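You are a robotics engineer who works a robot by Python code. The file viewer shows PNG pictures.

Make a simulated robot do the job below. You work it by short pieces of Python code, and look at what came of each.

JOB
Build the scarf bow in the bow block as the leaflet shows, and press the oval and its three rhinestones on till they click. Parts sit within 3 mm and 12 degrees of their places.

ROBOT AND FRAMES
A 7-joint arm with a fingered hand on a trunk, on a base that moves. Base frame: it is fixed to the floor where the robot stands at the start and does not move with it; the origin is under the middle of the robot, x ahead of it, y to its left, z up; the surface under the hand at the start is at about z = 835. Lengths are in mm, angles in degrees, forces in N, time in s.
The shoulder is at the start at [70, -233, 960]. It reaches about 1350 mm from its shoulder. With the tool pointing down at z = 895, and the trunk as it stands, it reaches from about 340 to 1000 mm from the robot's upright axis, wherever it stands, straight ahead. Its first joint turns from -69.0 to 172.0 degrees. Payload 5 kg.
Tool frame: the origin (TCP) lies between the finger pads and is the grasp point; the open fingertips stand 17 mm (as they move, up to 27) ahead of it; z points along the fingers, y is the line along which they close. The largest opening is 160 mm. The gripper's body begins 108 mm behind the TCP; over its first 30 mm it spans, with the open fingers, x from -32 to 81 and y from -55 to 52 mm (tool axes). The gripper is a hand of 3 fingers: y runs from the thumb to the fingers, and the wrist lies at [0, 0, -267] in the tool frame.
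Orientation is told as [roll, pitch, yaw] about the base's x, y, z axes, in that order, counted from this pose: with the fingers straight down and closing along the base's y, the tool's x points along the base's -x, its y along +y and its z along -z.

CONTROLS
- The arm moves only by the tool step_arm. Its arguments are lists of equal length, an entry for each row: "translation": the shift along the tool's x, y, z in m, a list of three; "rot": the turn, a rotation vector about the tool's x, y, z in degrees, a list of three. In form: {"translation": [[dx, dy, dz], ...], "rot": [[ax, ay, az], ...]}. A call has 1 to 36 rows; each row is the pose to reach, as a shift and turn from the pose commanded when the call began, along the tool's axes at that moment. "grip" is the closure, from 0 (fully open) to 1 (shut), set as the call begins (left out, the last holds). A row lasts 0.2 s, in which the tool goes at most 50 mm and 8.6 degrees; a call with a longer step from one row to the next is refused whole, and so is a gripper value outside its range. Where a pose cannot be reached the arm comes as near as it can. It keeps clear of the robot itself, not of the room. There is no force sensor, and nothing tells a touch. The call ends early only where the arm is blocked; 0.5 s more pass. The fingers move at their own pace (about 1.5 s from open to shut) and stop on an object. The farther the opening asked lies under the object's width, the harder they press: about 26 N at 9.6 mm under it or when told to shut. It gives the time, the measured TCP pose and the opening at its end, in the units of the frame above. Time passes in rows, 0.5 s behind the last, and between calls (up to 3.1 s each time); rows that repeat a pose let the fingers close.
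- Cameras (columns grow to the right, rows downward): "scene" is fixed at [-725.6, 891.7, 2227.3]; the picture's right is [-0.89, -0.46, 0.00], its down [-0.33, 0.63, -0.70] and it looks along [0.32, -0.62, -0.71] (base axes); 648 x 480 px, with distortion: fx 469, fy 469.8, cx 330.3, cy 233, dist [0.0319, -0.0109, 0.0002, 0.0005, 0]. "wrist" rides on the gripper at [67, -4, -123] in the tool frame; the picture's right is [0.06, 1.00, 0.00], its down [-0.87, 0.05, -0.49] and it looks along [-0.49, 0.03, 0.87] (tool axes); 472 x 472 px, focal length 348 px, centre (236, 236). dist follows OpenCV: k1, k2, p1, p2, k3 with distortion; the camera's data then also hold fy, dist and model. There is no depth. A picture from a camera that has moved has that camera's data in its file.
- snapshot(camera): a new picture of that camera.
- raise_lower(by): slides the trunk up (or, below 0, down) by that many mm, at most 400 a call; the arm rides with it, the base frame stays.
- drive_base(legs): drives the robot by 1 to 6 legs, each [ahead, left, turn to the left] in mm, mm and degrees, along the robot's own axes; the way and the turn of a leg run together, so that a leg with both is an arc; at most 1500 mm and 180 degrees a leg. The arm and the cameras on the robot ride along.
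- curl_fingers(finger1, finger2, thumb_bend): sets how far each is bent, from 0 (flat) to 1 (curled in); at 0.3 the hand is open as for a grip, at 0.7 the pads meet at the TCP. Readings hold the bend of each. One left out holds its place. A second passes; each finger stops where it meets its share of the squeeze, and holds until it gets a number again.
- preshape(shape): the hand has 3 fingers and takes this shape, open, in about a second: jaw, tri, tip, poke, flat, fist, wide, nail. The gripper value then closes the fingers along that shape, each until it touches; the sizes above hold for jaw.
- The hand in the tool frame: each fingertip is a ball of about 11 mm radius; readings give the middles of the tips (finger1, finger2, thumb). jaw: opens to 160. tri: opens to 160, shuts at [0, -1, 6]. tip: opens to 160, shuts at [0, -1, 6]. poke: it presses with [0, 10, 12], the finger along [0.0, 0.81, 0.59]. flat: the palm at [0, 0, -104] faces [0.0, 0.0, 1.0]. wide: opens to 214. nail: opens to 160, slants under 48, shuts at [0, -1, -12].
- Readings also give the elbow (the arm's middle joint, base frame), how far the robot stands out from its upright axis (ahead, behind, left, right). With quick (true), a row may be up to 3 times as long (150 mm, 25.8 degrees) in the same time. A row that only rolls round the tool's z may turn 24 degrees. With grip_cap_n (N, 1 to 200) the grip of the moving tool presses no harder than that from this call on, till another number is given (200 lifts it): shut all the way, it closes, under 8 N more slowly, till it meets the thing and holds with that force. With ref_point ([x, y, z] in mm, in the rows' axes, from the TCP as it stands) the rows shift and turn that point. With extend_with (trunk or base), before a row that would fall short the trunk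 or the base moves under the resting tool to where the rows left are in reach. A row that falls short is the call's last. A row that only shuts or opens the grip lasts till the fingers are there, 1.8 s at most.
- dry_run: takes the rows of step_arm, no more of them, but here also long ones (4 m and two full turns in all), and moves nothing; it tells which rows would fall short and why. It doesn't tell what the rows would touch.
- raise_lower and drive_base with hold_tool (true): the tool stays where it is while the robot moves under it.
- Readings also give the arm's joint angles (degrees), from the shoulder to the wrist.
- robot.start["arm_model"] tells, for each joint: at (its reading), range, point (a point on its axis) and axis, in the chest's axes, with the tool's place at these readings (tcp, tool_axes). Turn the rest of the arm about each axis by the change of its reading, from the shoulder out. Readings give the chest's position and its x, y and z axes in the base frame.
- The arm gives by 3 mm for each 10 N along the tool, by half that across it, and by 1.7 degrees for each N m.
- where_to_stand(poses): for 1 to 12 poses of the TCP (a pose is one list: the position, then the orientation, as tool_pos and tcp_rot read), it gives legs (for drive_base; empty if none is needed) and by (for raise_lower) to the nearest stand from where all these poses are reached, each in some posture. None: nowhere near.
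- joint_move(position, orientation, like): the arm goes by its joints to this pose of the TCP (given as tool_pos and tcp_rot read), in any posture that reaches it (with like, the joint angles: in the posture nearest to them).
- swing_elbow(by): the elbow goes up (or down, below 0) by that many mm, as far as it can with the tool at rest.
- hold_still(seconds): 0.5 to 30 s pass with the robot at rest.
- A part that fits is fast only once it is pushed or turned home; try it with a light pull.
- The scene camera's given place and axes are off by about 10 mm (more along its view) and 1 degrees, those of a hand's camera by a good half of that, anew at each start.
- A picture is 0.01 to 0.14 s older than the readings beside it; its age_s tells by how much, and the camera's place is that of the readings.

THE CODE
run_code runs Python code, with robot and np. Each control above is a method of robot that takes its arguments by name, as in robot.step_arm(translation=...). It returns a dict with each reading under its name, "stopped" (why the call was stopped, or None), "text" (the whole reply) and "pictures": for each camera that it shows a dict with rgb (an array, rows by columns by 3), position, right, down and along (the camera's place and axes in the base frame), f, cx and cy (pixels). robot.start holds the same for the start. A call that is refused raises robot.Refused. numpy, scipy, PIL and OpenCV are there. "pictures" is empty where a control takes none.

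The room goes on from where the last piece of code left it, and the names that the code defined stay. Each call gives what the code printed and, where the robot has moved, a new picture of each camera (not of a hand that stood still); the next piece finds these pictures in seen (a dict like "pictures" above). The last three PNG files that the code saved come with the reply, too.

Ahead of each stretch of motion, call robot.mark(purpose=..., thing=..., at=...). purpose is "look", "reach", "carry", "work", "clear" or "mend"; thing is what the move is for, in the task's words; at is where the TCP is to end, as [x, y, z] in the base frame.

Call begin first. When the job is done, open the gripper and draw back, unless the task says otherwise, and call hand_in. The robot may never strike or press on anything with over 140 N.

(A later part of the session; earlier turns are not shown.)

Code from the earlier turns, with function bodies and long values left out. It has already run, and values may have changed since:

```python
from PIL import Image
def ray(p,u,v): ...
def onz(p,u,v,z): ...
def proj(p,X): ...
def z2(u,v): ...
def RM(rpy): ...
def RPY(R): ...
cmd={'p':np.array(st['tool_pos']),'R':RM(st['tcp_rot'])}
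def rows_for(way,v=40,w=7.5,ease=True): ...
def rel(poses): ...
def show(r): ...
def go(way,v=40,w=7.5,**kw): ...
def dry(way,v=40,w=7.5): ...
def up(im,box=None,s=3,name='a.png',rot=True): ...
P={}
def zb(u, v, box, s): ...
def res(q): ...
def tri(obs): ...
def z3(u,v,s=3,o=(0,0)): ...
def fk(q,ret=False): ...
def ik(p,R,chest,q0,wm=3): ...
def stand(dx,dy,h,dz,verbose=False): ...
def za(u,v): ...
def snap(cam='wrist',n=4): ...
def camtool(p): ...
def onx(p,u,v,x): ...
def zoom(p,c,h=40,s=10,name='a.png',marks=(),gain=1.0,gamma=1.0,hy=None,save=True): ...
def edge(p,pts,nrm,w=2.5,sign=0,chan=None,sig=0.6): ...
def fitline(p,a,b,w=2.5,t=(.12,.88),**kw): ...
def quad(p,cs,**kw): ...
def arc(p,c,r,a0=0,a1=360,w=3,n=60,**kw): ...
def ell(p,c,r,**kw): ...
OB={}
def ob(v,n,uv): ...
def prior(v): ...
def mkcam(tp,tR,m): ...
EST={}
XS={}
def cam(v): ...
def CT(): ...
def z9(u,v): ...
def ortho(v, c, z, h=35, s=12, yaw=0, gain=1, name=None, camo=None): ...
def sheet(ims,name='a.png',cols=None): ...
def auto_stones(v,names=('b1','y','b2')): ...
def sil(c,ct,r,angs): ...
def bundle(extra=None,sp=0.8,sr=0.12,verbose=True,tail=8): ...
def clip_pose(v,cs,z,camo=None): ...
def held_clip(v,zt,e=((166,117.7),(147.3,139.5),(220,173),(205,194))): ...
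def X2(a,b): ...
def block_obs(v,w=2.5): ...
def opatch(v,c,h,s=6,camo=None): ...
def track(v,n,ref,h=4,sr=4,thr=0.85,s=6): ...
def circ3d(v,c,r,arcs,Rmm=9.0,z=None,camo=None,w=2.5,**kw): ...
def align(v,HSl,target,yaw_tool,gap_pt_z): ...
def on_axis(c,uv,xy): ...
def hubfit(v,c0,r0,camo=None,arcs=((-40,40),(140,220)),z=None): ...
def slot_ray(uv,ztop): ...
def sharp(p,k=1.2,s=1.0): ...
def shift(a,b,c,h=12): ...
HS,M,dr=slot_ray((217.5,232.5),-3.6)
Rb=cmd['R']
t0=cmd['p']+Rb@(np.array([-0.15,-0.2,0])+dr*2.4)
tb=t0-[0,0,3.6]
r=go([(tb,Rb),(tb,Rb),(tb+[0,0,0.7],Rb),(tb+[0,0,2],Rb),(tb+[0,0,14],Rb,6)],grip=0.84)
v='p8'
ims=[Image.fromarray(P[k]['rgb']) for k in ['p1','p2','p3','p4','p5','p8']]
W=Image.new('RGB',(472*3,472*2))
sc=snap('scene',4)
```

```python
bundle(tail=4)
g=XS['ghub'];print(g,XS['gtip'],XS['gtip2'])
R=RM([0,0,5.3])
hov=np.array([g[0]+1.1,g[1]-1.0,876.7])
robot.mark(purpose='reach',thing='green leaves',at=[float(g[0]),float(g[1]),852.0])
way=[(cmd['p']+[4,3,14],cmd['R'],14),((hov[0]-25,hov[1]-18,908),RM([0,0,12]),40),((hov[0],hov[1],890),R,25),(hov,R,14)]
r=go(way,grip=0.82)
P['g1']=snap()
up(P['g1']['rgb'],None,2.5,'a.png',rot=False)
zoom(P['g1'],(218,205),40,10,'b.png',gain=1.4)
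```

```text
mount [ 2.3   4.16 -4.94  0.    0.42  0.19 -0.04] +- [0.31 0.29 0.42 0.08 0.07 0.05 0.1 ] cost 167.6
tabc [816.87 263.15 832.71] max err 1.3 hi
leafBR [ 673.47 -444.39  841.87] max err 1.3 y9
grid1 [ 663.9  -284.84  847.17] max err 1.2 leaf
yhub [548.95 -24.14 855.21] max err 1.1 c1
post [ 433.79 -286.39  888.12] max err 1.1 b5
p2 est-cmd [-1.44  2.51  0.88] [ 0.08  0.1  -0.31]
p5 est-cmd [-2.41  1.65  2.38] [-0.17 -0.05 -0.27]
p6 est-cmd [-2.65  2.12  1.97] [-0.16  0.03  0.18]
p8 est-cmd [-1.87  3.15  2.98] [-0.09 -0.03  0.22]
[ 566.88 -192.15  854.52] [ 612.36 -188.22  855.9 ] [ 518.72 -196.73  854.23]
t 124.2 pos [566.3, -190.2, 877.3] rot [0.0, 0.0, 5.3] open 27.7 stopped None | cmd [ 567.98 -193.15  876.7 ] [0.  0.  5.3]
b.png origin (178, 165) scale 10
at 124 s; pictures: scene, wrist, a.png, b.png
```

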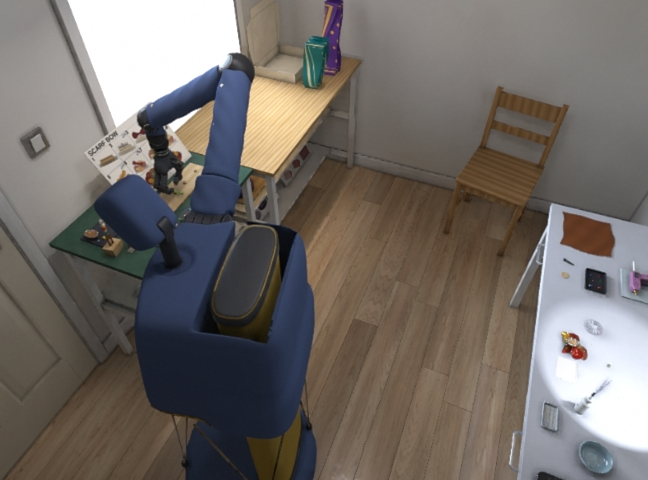

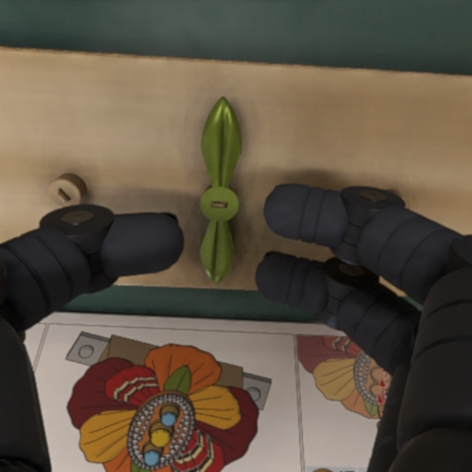

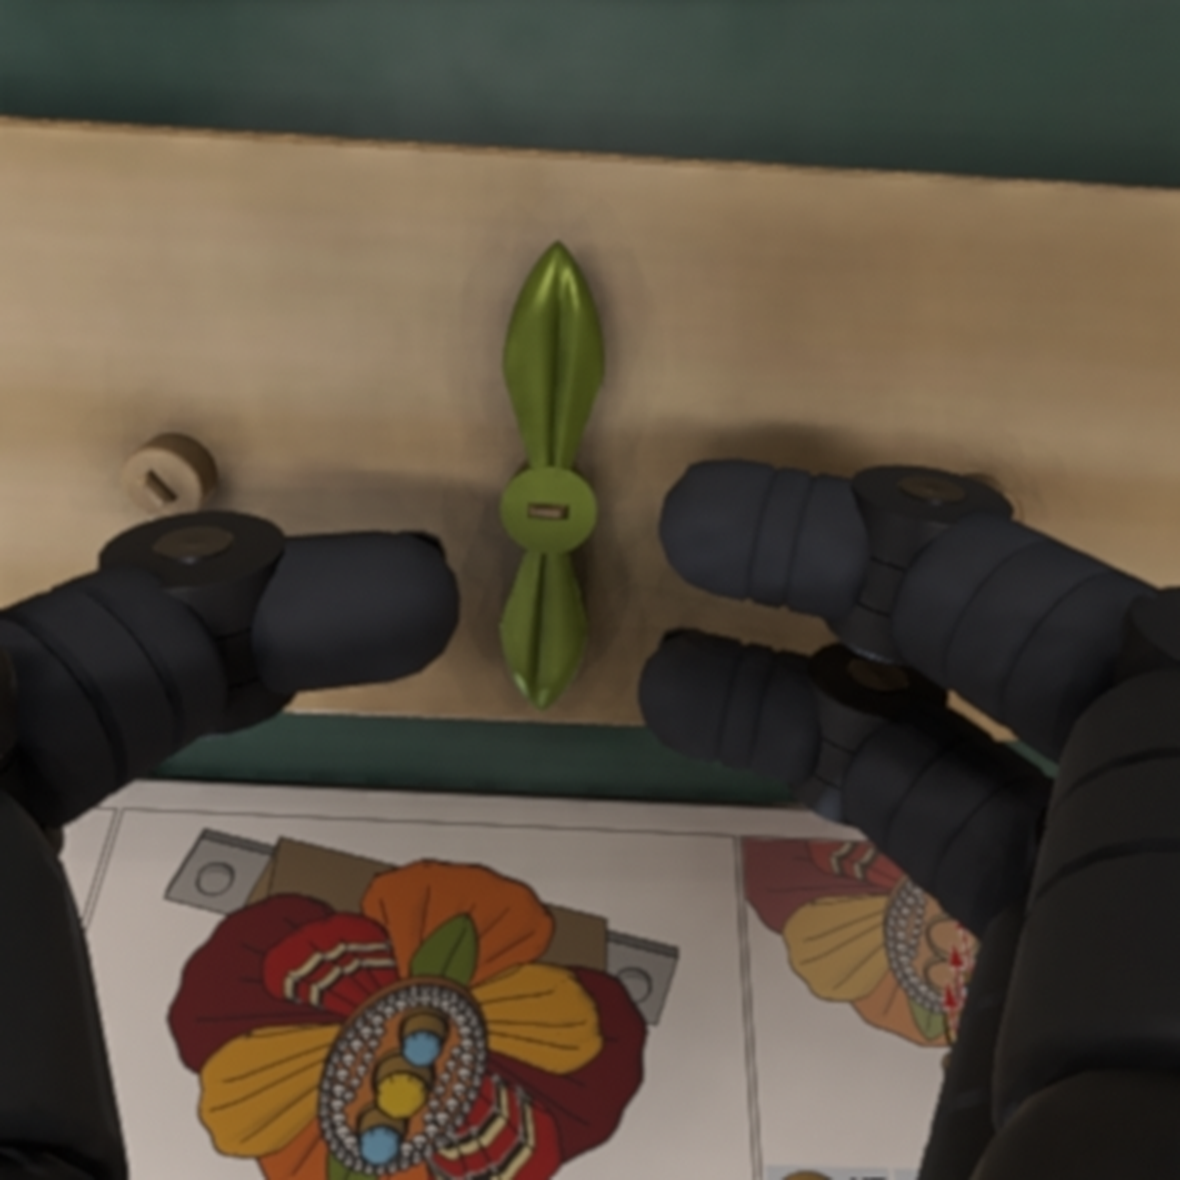

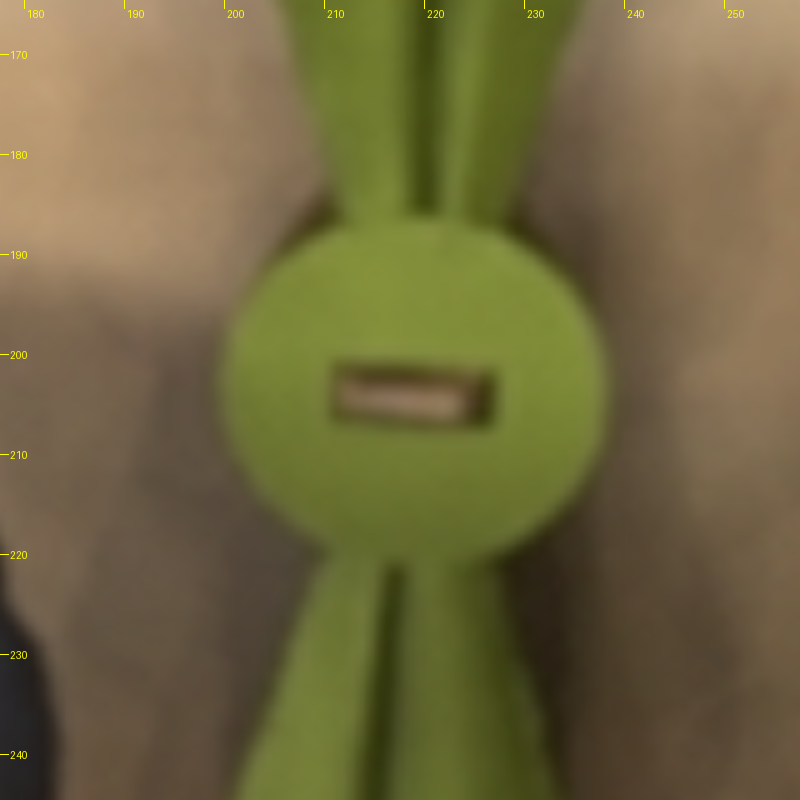

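```python
print(OB['phub'],OB['ghub'].keys())
ob('g1','ghub',(218.9,204.0))
for n,ref in [('lf1','p1'),('grid1','p1')]:
    try: track('g1',n,ref)
    except Exception as e: print(n,e)
ob('g1','gtip2',z3(557,242,2.5));ob('g1','gtip',z3(542,710,2.5))
bundle(tail=3)
tp,tR=EST['g1'];print('hub in tool',tR.T@(XS['ghub']-tp),XS['ghub'])
tp,tR=EST['p1'];print('p hub in tool at p1',tR.T@(XS['phub']-tp),XS['phub'])
a=XS['gtip']-XS['gtip2'];print(np.degrees(np.arctan2(a[1],a[0])),RPY(EST['g1'][1]))
sheet([ortho('g1',XS['ghub'],854.5,55,8,yaw=5.3,gain=1.3),ortho('p1',XS['phub'],854.5,55,8,yaw=6,gain=1.3)],'a.png')
```

```text
{'b4': array([ 96.33, 310.33]), 'blk1': array([183.42, 290.42]), 'b5': array([178.64, 301.75]), 'o5': array([223.35, 393.28]), 'o6': array([217.7 , 394.47]), 'o9': array([219.16, 401.26]), 'p1': array([218., 204.]), 'p2': array([218.79, 234.14])} dict_keys(['b1', 'blk1', 'b4', 'b5', 'r1', 'o5', 'o6', 'o9', 'p5', 'p6', 'p8'])
   lf1 [-0.66 -1.33] 0.98
  no grid1 0.58
mount [ 2.28  4.18 -4.91  0.    0.42  0.19 -0.04] +- [0.31 0.29 0.42 0.08 0.07 0.05 0.1 ] cost 173.0
tabc [816.91 263.13 832.66] max err 1.3 hi
leafBR [ 673.49 -444.44  841.8 ] max err 1.3 y9
grid1 [ 663.93 -284.89  847.11] max err 1.1 leaf
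yhub [548.97 -24.15 855.13] max err 1.1 c1
phub [ 573.98 -265.19  854.71] max err 1.0 b4
post [ 433.78 -286.4   888.13] max err 1.1 b5
p6 est-cmd [-2.67  2.13  1.96] [-0.17  0.03  0.19]
p8 est-cmd [-1.88  3.15  2.97] [-0.09 -0.02  0.23]
g1 est-cmd [-1.4   2.73  1.28] [-0.    0.03 -0.02]
hub in tool [ 0.11 -1.87 23.3 ] [ 566.63 -192.29  854.68]
p hub in tool at p1 [-0.29 -2.23 24.41] [ 573.98 -265.19  854.71]
5.605051985614277 [0.   0.03 5.28]
at 124 s; pictures: a.png
```

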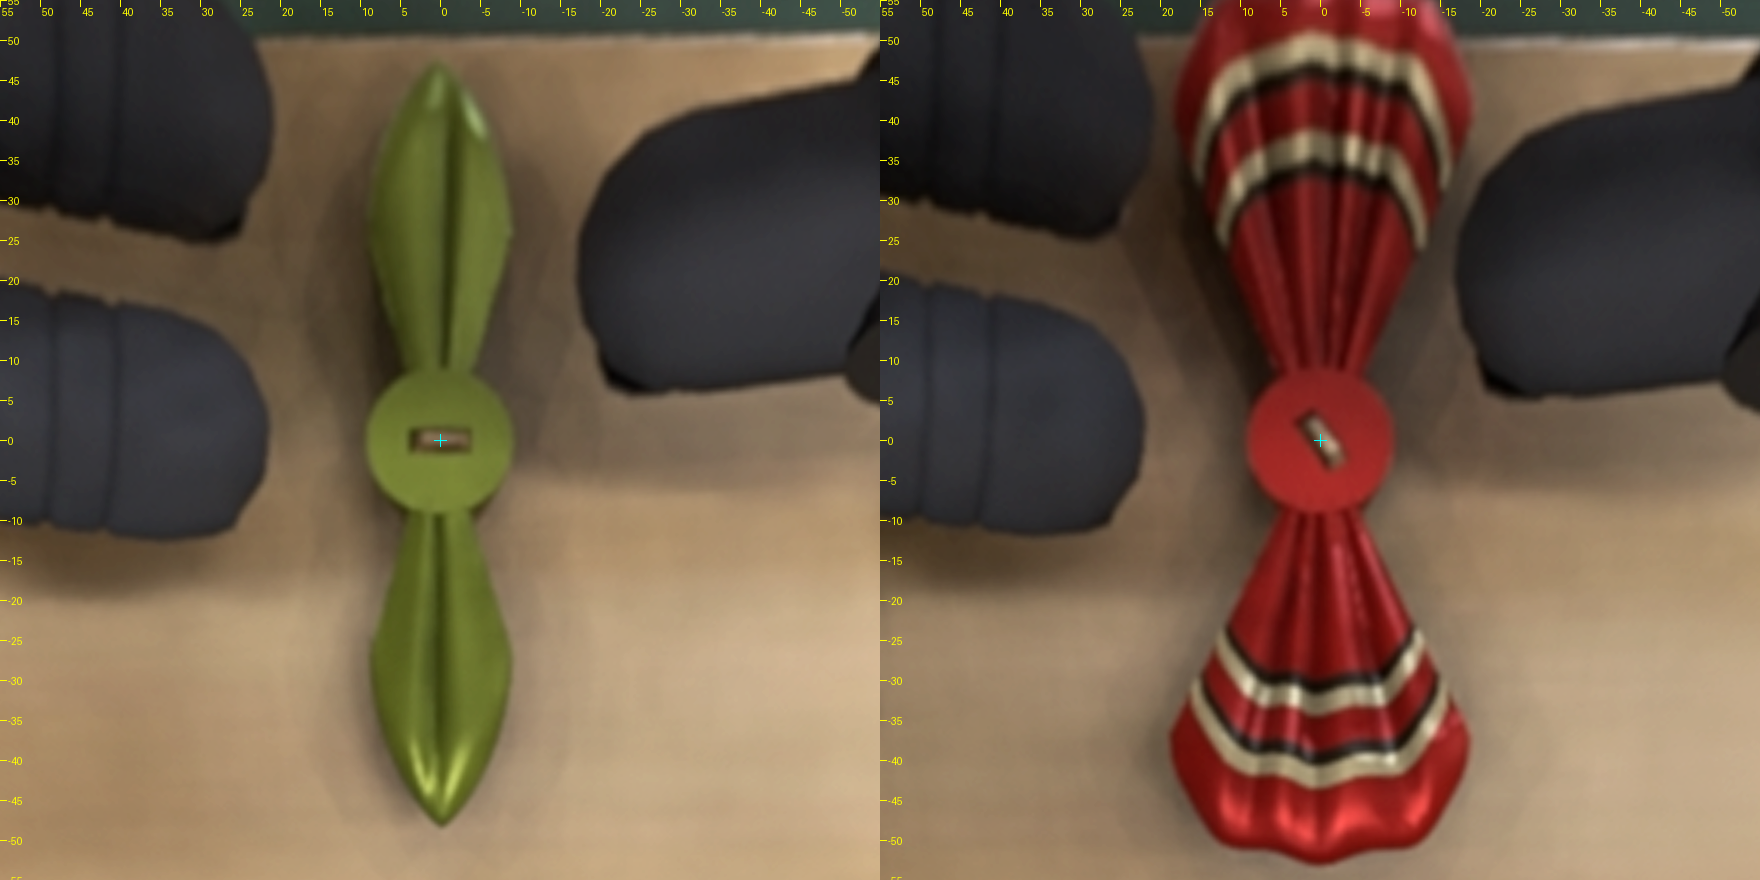

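```python
p,R=align('g1',np.array([0,-1.2,0]),XS['ghub'],5.6,852.0);print(p,RPY(R))
r=go([(p+[0,0,8],R,18),(p,R,8)])
P['g2']=snap()
sheet([zoom(P['p2'],(218,232),60,7,gain=1.4,save=False),zoom(P['g2'],(218,232),60,7,gain=1.4,save=False)],'a.png')
```

```text
[ 567.91 -193.82  850.72] [0.   0.   5.62]
t 125.1 pos [567.1, -191.6, 851.4] rot [0.0, 0.0, 5.3] open 27.7 stopped None | cmd [ 567.91 -193.82  850.72] [0.   0.   5.62]
at 125 s; pictures: scene, wrist, a.png
```

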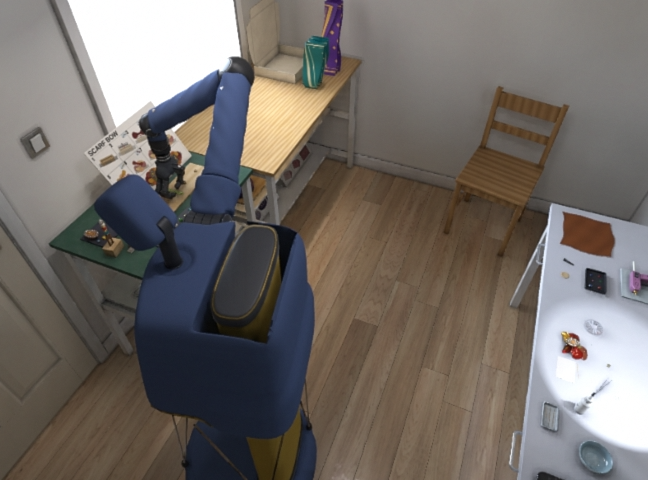

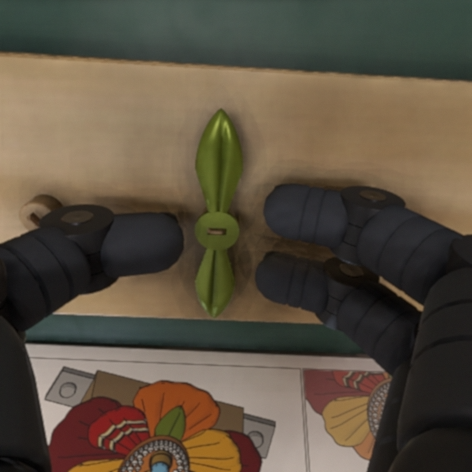

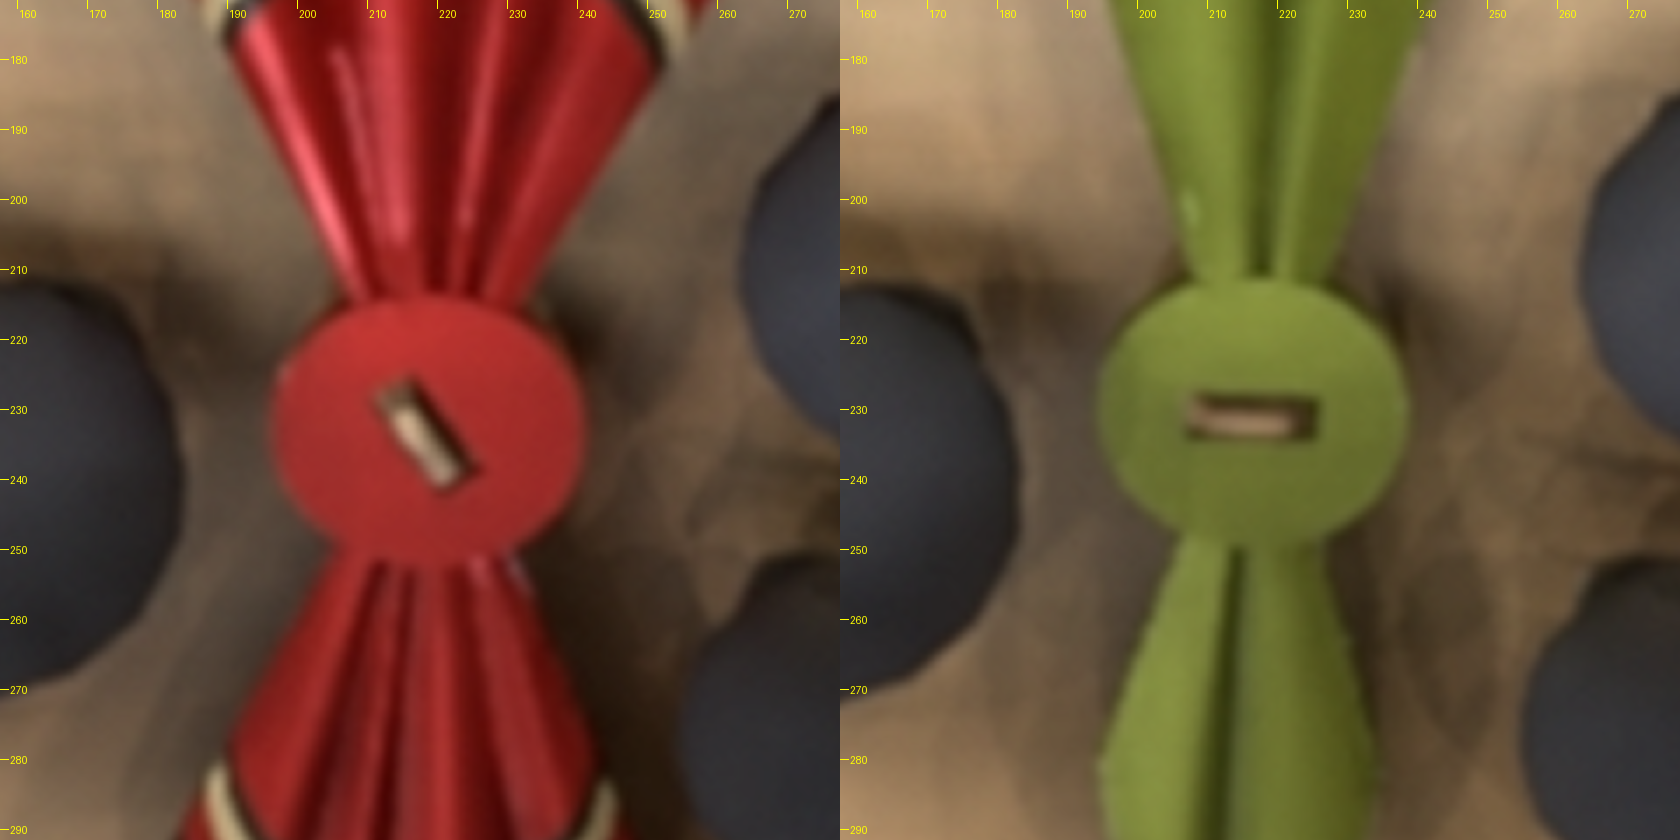

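```python
ob('g2','ghub',(216.5,231.3))
track('g2','lf1','g1')
ob('g2','gtip2',(220.7,109.5)) if False else None
bundle(tail=2)
for v,n in [('g2','ghub'),('p2','phub')]:
    tp,tR=EST[v];print(v,'hub in tool',tR.T@(XS[n]-tp),tp)
print(hubfit('g2',(216.5,230.5),21)[0],hubfit('p2',(218.7,233),21)[0])
```

```text
lf1 [-0.34 -0.11] 0.99
mount [ 2.28  4.2  -4.92  0.01  0.41  0.19 -0.03] +- [0.31 0.29 0.42 0.08 0.07 0.05 0.1 ] cost 173.5
tabc [816.92 263.13 832.66] max err 1.3 hi
leafBR [ 673.47 -444.46  841.81] max err 1.3 y9
grid1 [ 663.91 -284.92  847.11] max err 1.1 leaf
yhub [548.98 -24.16 855.1 ] max err 1.1 c1
phub [ 573.96 -265.22  854.72] max err 1.0 b4
post [ 433.77 -286.42  888.14] max err 1.1 b5
g1 est-cmd [-1.38  2.71  1.21] [0.   0.03 0.01]
g2 est-cmd [-1.62  3.38  1.18] [-0.07 -0.04 -0.24]
g2 hub in tool [-0.15 -1.91 -2.79] [ 566.29 -190.45  851.9 ]
p2 hub in tool [-0.49 -0.9  -4.3 ] [ 573.38 -264.37  850.41]
[ 0.91 -1.92 -4.34] [ 1.09 -0.99 -6.76]
at 125 s; pictures: none, as the robot has not moved
```

```python
R=cmd['R'];p=cmd['p']+R@np.array([0,-1.5,0])
r=go([(p,R)]*1+[(p,R)]*6,grip=1.0,grip_cap_n=5)
P['g3']=snap()
print(r['fingertips'])
sheet([zoom(P['p3'],(218,232),60,7,gain=1.4,save=False),zoom(P['g3'],(218,232),60,7,gain=1.4,save=False)],'a.png')
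print(P['p3']['tips'])
```

```text
t 126.8 pos [567.0, -192.0, 851.2] rot [0.0, -0.1, 5.3] open 5.6 stopped None | cmd [ 568.06 -195.32  850.72] [0.   0.   5.62]
[[14.8, 11.8, -10.7], [-15.4, 12.6, -10.6], [0.1, -17.1, -13.0]]
[[ 15.6  14.2 -11.9]
 [-15.2  12.3 -12.2]
 [ -0.2 -18.6 -13. ]]
at 127 s; pictures: scene, wrist, a.png
```

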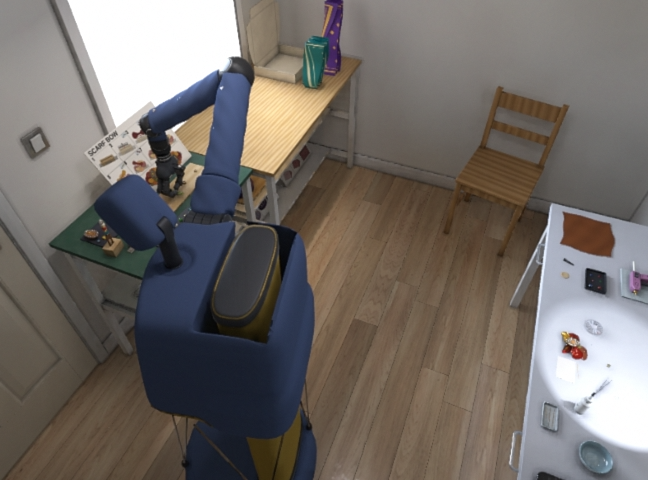

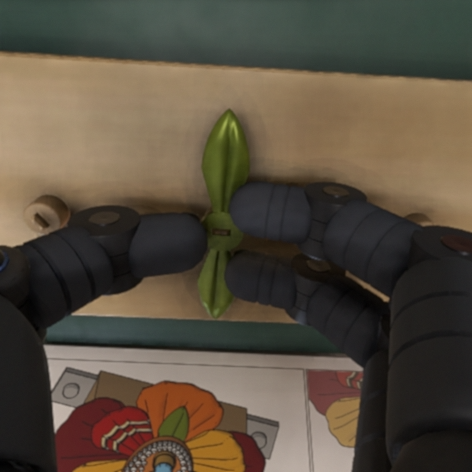

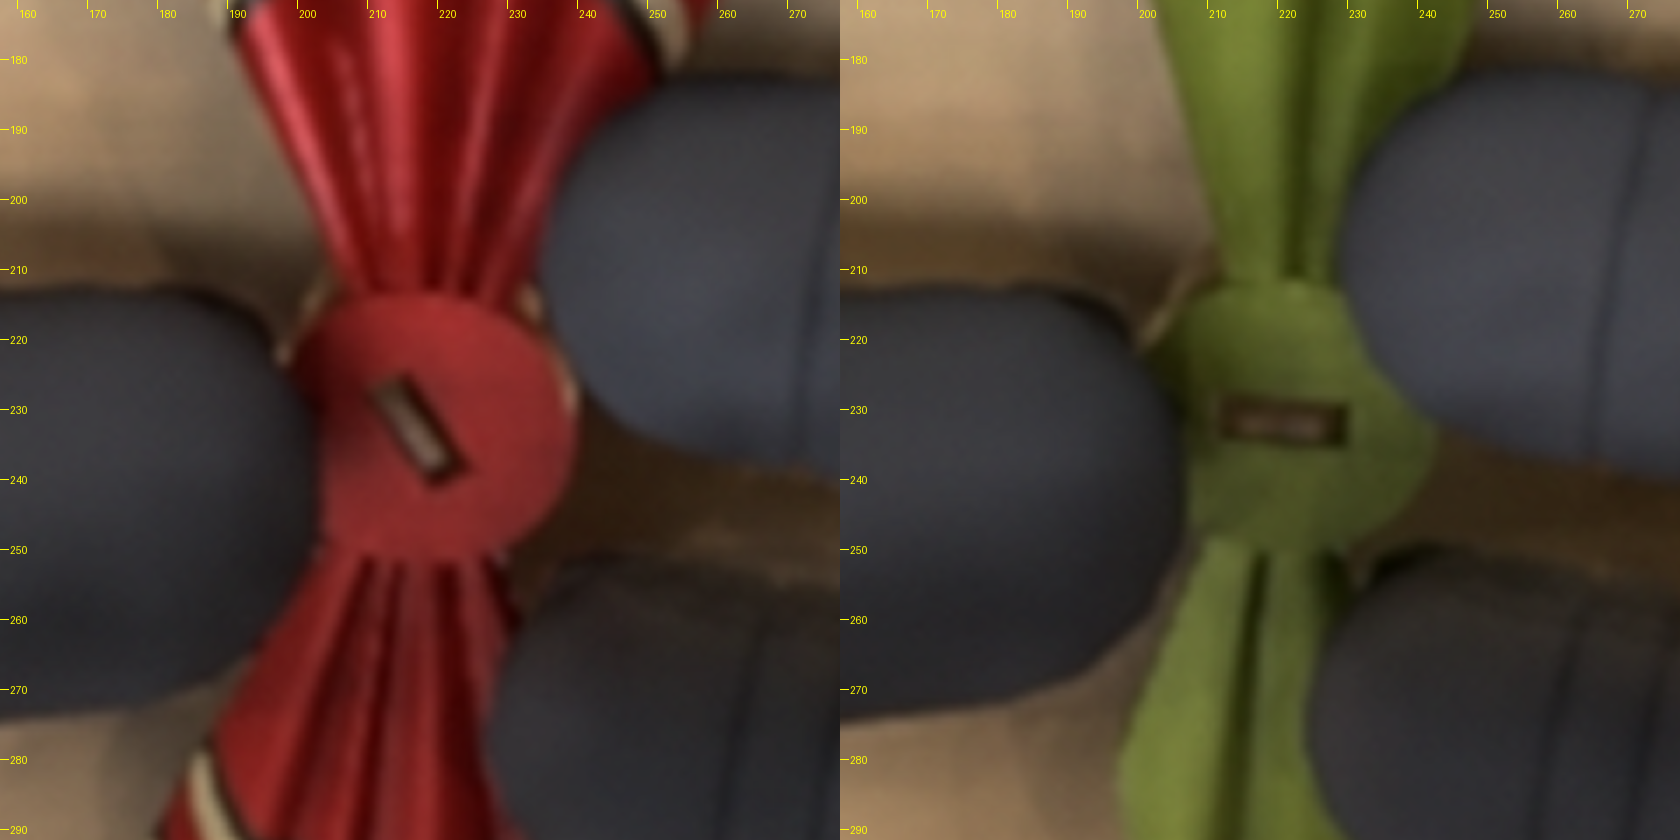

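```python
robot.mark(purpose='carry',thing='green leaves',at=[433.8,-286.4,882.0])
R=cmd['R'];p=cmd['p']+[0,0,6]
r=go([(p,R,2)])
P['g4']=snap()
print(r['fingertips'])
for c in [(220,232),(228,125),(216,305)]: print(c,shift('g3','g4',c))
sheet([zoom(P['g3'],(218,215),60,4,gain=1.4,hy=115,save=False),zoom(P['g4'],(218,215),60,4,gain=1.4,hy=115,save=False)],'a.png')
zoom(P['g4'],(220,232),30,14,'b.png',gain=2)
```

```text
t 127.6 pos [566.5, -194.8, 858.6] rot [-0.1, -0.1, 5.3] open 5.0 stopped None | cmd [ 568.06 -195.32  856.72] [0.   0.   5.62]
[[14.8, 11.8, -10.7], [-15.4, 12.6, -10.6], [0.1, -17.1, -13.0]]
(220, 232) (array([-0.72, -0.35]), 0.87)
(228, 125) (array([0.11, 0.13]), 0.99)
(216, 305) (array([ 0.06, -0.82]), 0.89)
b.png origin (190, 202) scale 14
at 128 s; pictures: scene, wrist, a.png, b.png
```

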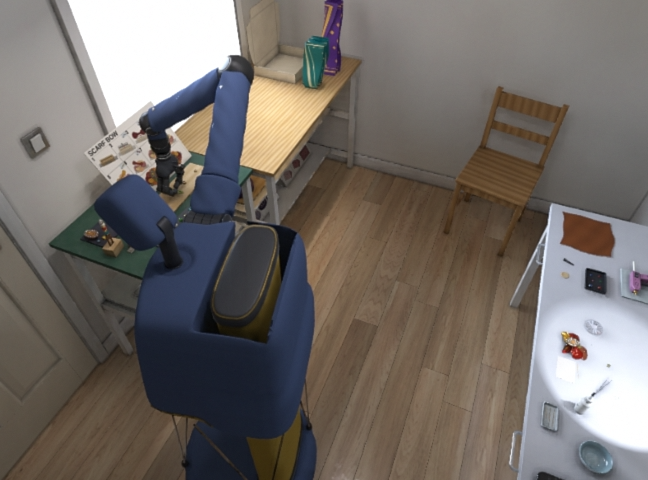

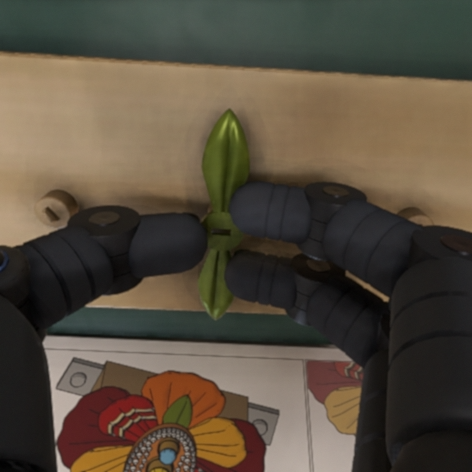

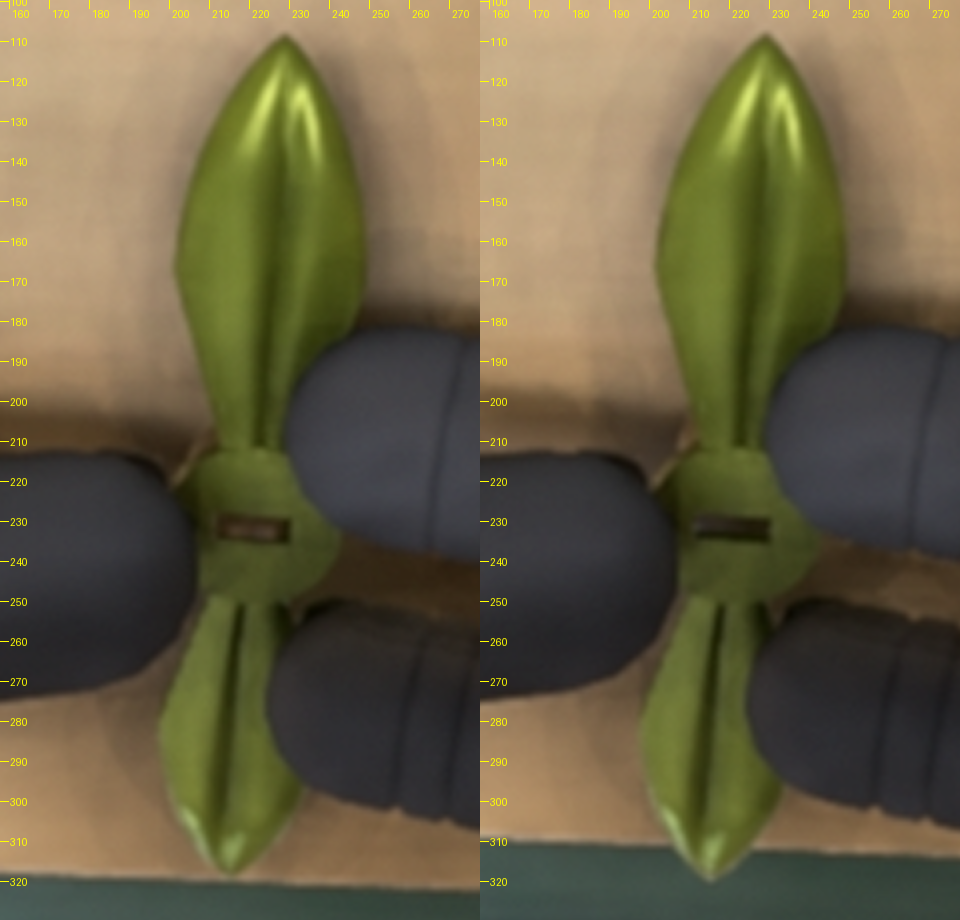

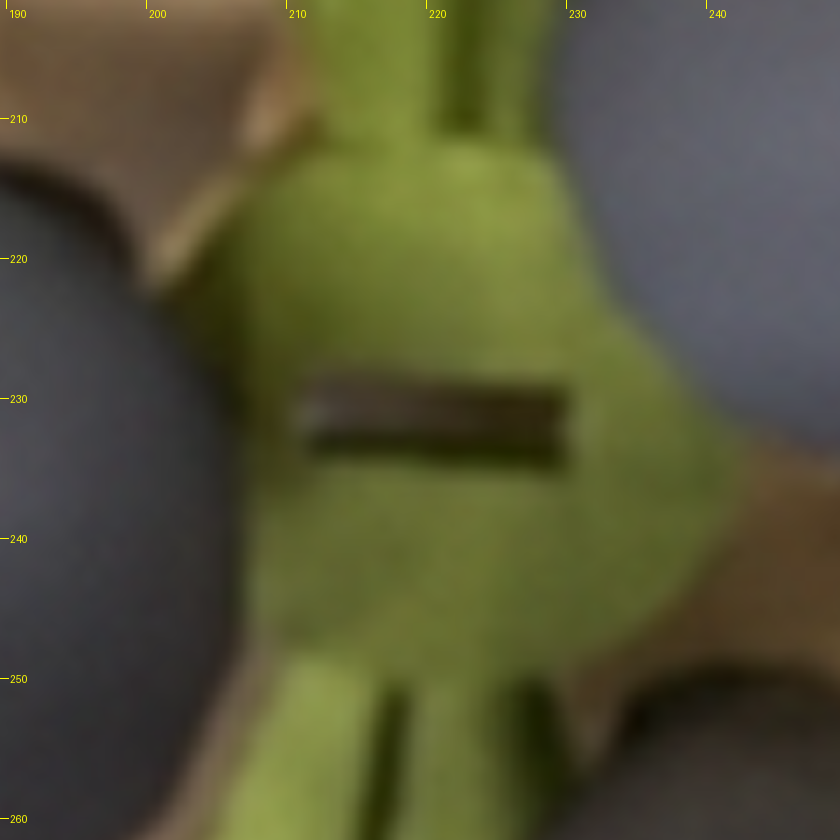

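```python
C=CT()
t1=onz(C,229.0,108.3,-4.0);t2=onz(C,215.1,319.6,-4.0);a=t1-t2
print('leaf tips in tool',t1,t2,np.degrees(np.arctan2(a[1],a[0])))
HS,M,dr=slot_ray((220.6,231.8),-3.0);print(HS,M,dr)
# base yaw of leaf axis = yaw + delta
Rt=RM([0,0,0]);ab=Rt@(-a);delta=np.degrees(np.arctan2(ab[1],ab[0]));print('delta',delta)
yaw=4.6-delta;R=RM([0,0,yaw])
POST=XS['post'].copy()
OB_=np.array([-2.0,2.4,1.9])
hov=POST-R@(M+dr*6)-OB_;print(hov,yaw)
way=[(cmd['p']+[0,0,14],cmd['R'],7),(cmd['p']+[-25,-18,44],cmd['R'],22),(hov+[22,15,16],R,35),(hov+[0,0,8],R,18),(hov,R,8)]
r=go(way)
P['g5']=snap()
for c in [(228,125),(216,305)]: print(c,shift('g4','g5',c))
up(P['g5']['rgb'],None,2.5,'a.png',rot=False)
zoom(P['g5'],(220,232),30,14,'b.png',gain=2)
```

```text
leaf tips in tool [48.42  0.66 -4.  ] [-47.3   -0.93  -4.  ] 0.9530438216747406
[-0.17 -0.25 -3.  ] [-0.17 -0.25 -2.  ] [-0.55 -0.01  1.  ]
delta -0.9530438216747406
[ 432.3  -288.86  890.24] 5.55304382167474
t 130.3 pos [430.0, -285.3, 890.2] rot [0.0, 0.0, 5.3] open 5.0 stopped None | cmd [ 432.3  -288.86  890.24] [0.   0.   5.55]
(228, 125) (array([0.12, 0.53]), 0.81)
(216, 305) (array([0.11, 0.09]), 0.73)
b.png origin (190, 202) scale 14
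at 130 s; pictures: scene, wrist, a.png, b.png
```

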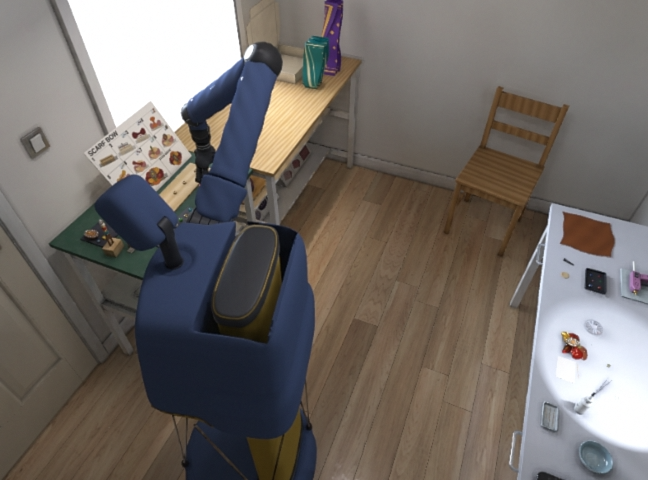

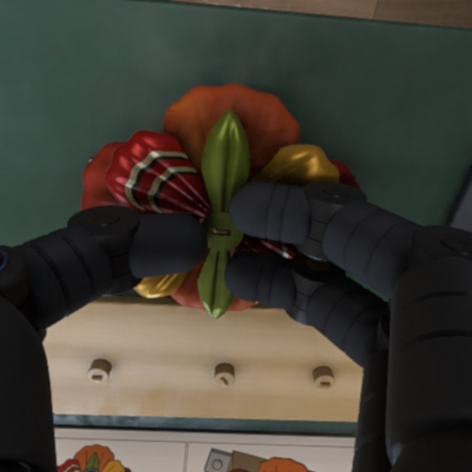

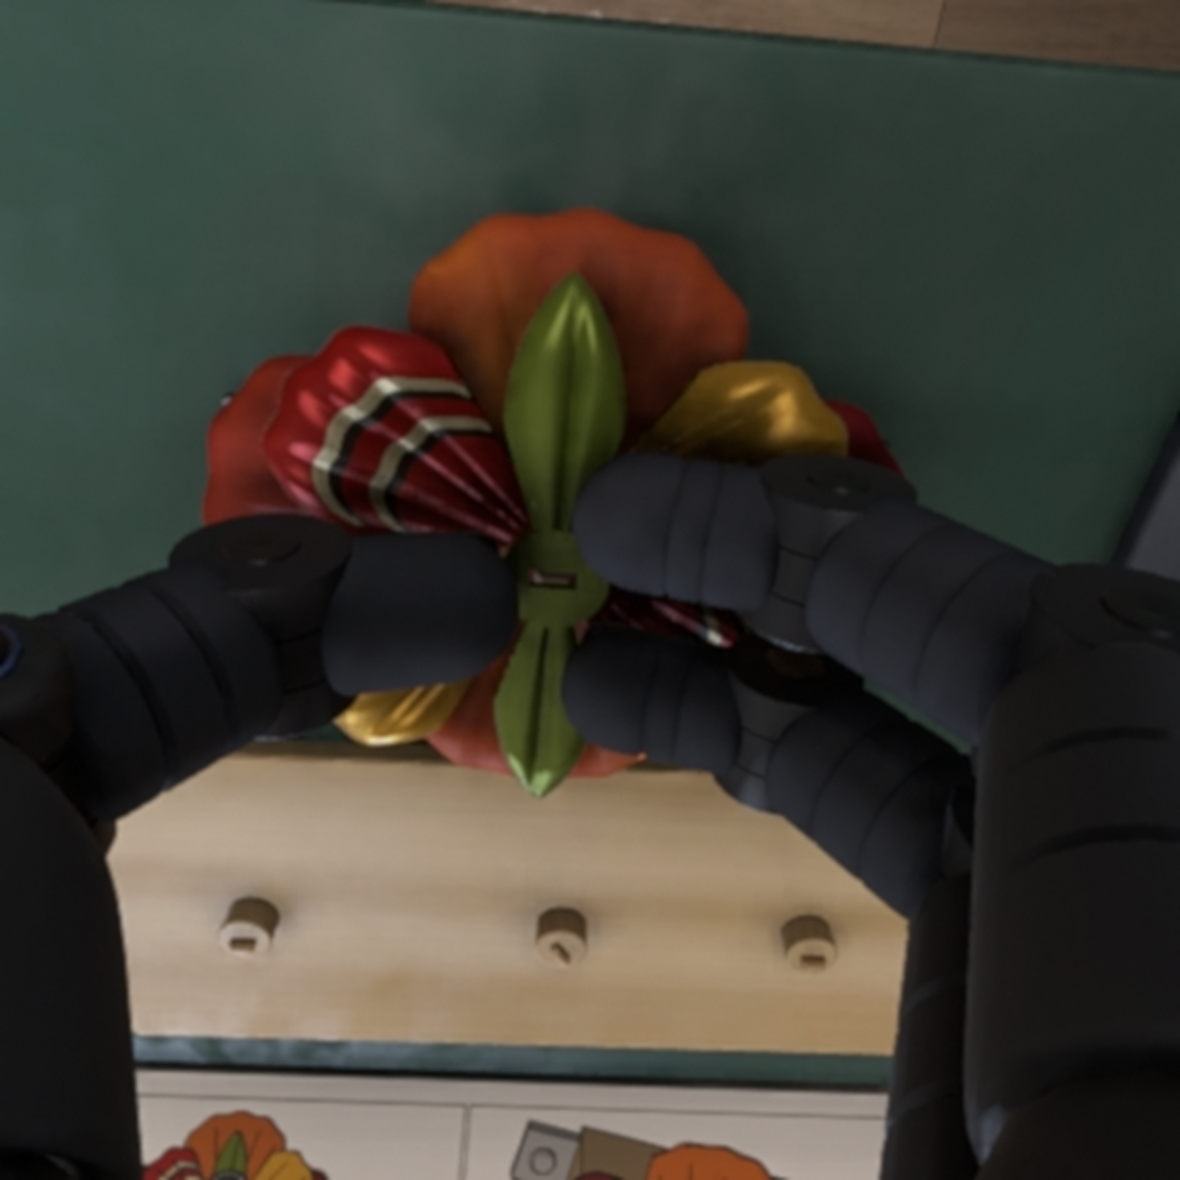

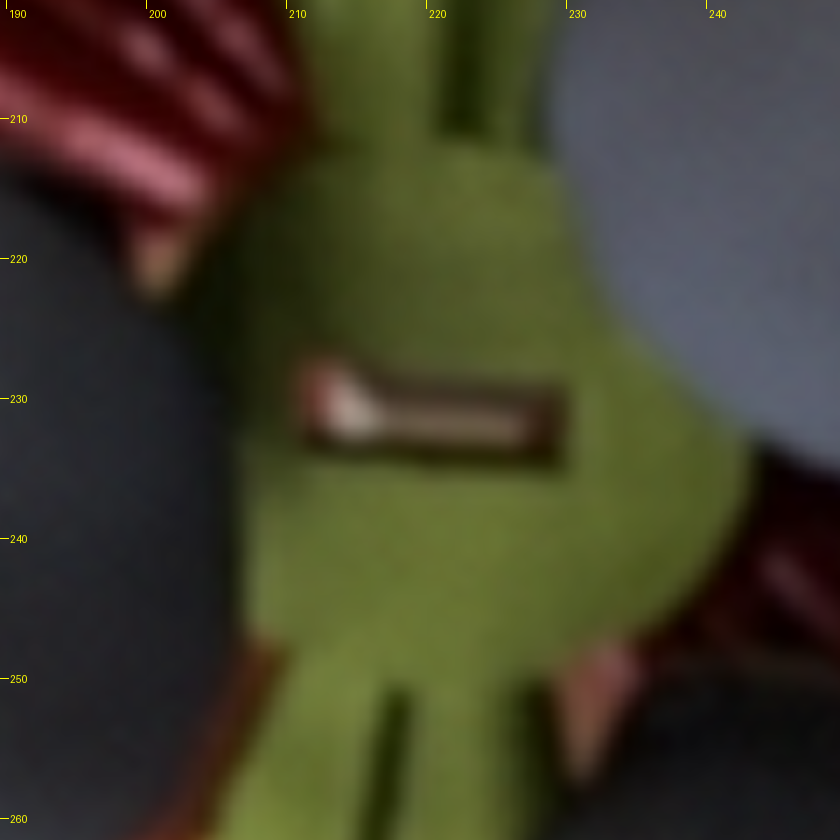

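```python
ob('g5','post',(221.2,231.9))
for n,ref in [('peg','o6'),('opeg','p1'),('rw','o6'),('gm1','b4')]:
    try: print(n,list(OB[n]),XS[n],proj(cam('g5'),XS[n]))
    except Exception as e: print(n,e)
try: track('g5','peg','o6',h=6)
except Exception as e: print(e)
sheet([zoom(P['g5'],(99,372),20,12,marks=[proj(cam('g5'),XS['peg']),proj(cam('g5'),XS['opeg'])],save=False),zoom(P['o6'],OB['peg']['o6'],20,12,marks=[OB['peg']['o6']],save=False)],'a.png')
bundle(tail=2)
tp,tR=EST['g5'];pt=tR.T@(XS['post']-tp);print('post in tool',pt,'along ray',M+dr*(pt[2]-M[2]))
```

```text
peg ['o5', 'o6', 'o9'] [ 587.38 -356.26  848.99] [ 97.61 376.98]
opeg ['p1'] [ 581.11 -354.45  851.  ] [ 98.94 373.77]
rw ['o5', 'o6'] [ 401.94 -330.39  886.84] [115.45 143.27]
gm1 ['r5', 'b5', 'blk1', 'r6', 'r8'] [ 463.95 -151.93  841.68] [430.2  266.94]
   peg [-1.44  0.11] 0.96
mount [ 2.28  4.19 -4.9   0.    0.41  0.2  -0.04] +- [0.31 0.29 0.42 0.08 0.07 0.05 0.1 ] cost 175.6
tabc [816.94 263.12 832.66] max err 1.3 hi
leafBR [ 673.5  -444.48  841.74] max err 1.3 y9
grid1 [ 663.95 -284.94  847.04] max err 1.1 leaf
yhub [548.99 -24.15 855.08] max err 1.1 c1
phub [ 573.99 -265.22  854.64] max err 1.0 b4
post [ 433.77 -286.34  888.09] max err 1.1 b5
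g2 est-cmd [-1.62  3.39  1.17] [-0.07 -0.04 -0.24]
g5 est-cmd [-2.13  2.28  1.05] [ 0.01 -0.07 -0.03]
post in tool [-3.6  -0.12  3.2 ] along ray [-3.02 -0.29  3.2 ]
at 130 s; pictures: a.png
```

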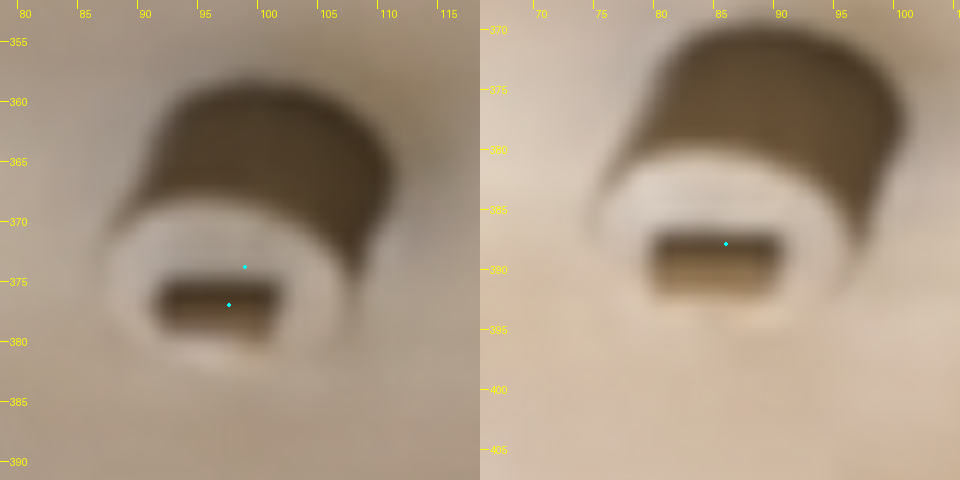

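```python
R=cmd['R'];p0=cmd['p'].copy()
p1_=p0+R@np.array([-3.4,0.15,2.0]);p2_=p0+R@np.array([-3.4,0.15,4.8])
r=go([(p1_,R,2.2),(p2_,R,1.5)])
P['g6']=snap()
for c in [(228,125),(216,305)]: print(c,shift('g5','g6',c))
sheet([zoom(P['g5'],(220,232),30,12,gain=2,save=False),zoom(P['g6'],(220,232),30,12,gain=2,save=False)],'b.png')
sheet([zoom(P['g5'],(220,205),150,3,gain=1.4,hy=130,save=False),zoom(P['g6'],(220,205),150,3,gain=1.4,hy=130,save=False)],'a.png')
```

```text
t 131.6 pos [432.6, -285.2, 886.2] rot [0.0, 0.0, 5.3] open 5.0 stopped None | cmd [ 435.67 -288.38  885.44] [0.   0.   5.55]
(228, 125) (array([ 0.02, -0.04]), 1.0)
(216, 305) (array([0.02, 0.  ]), 1.0)
at 132 s; pictures: scene, wrist, b.png, a.png
```

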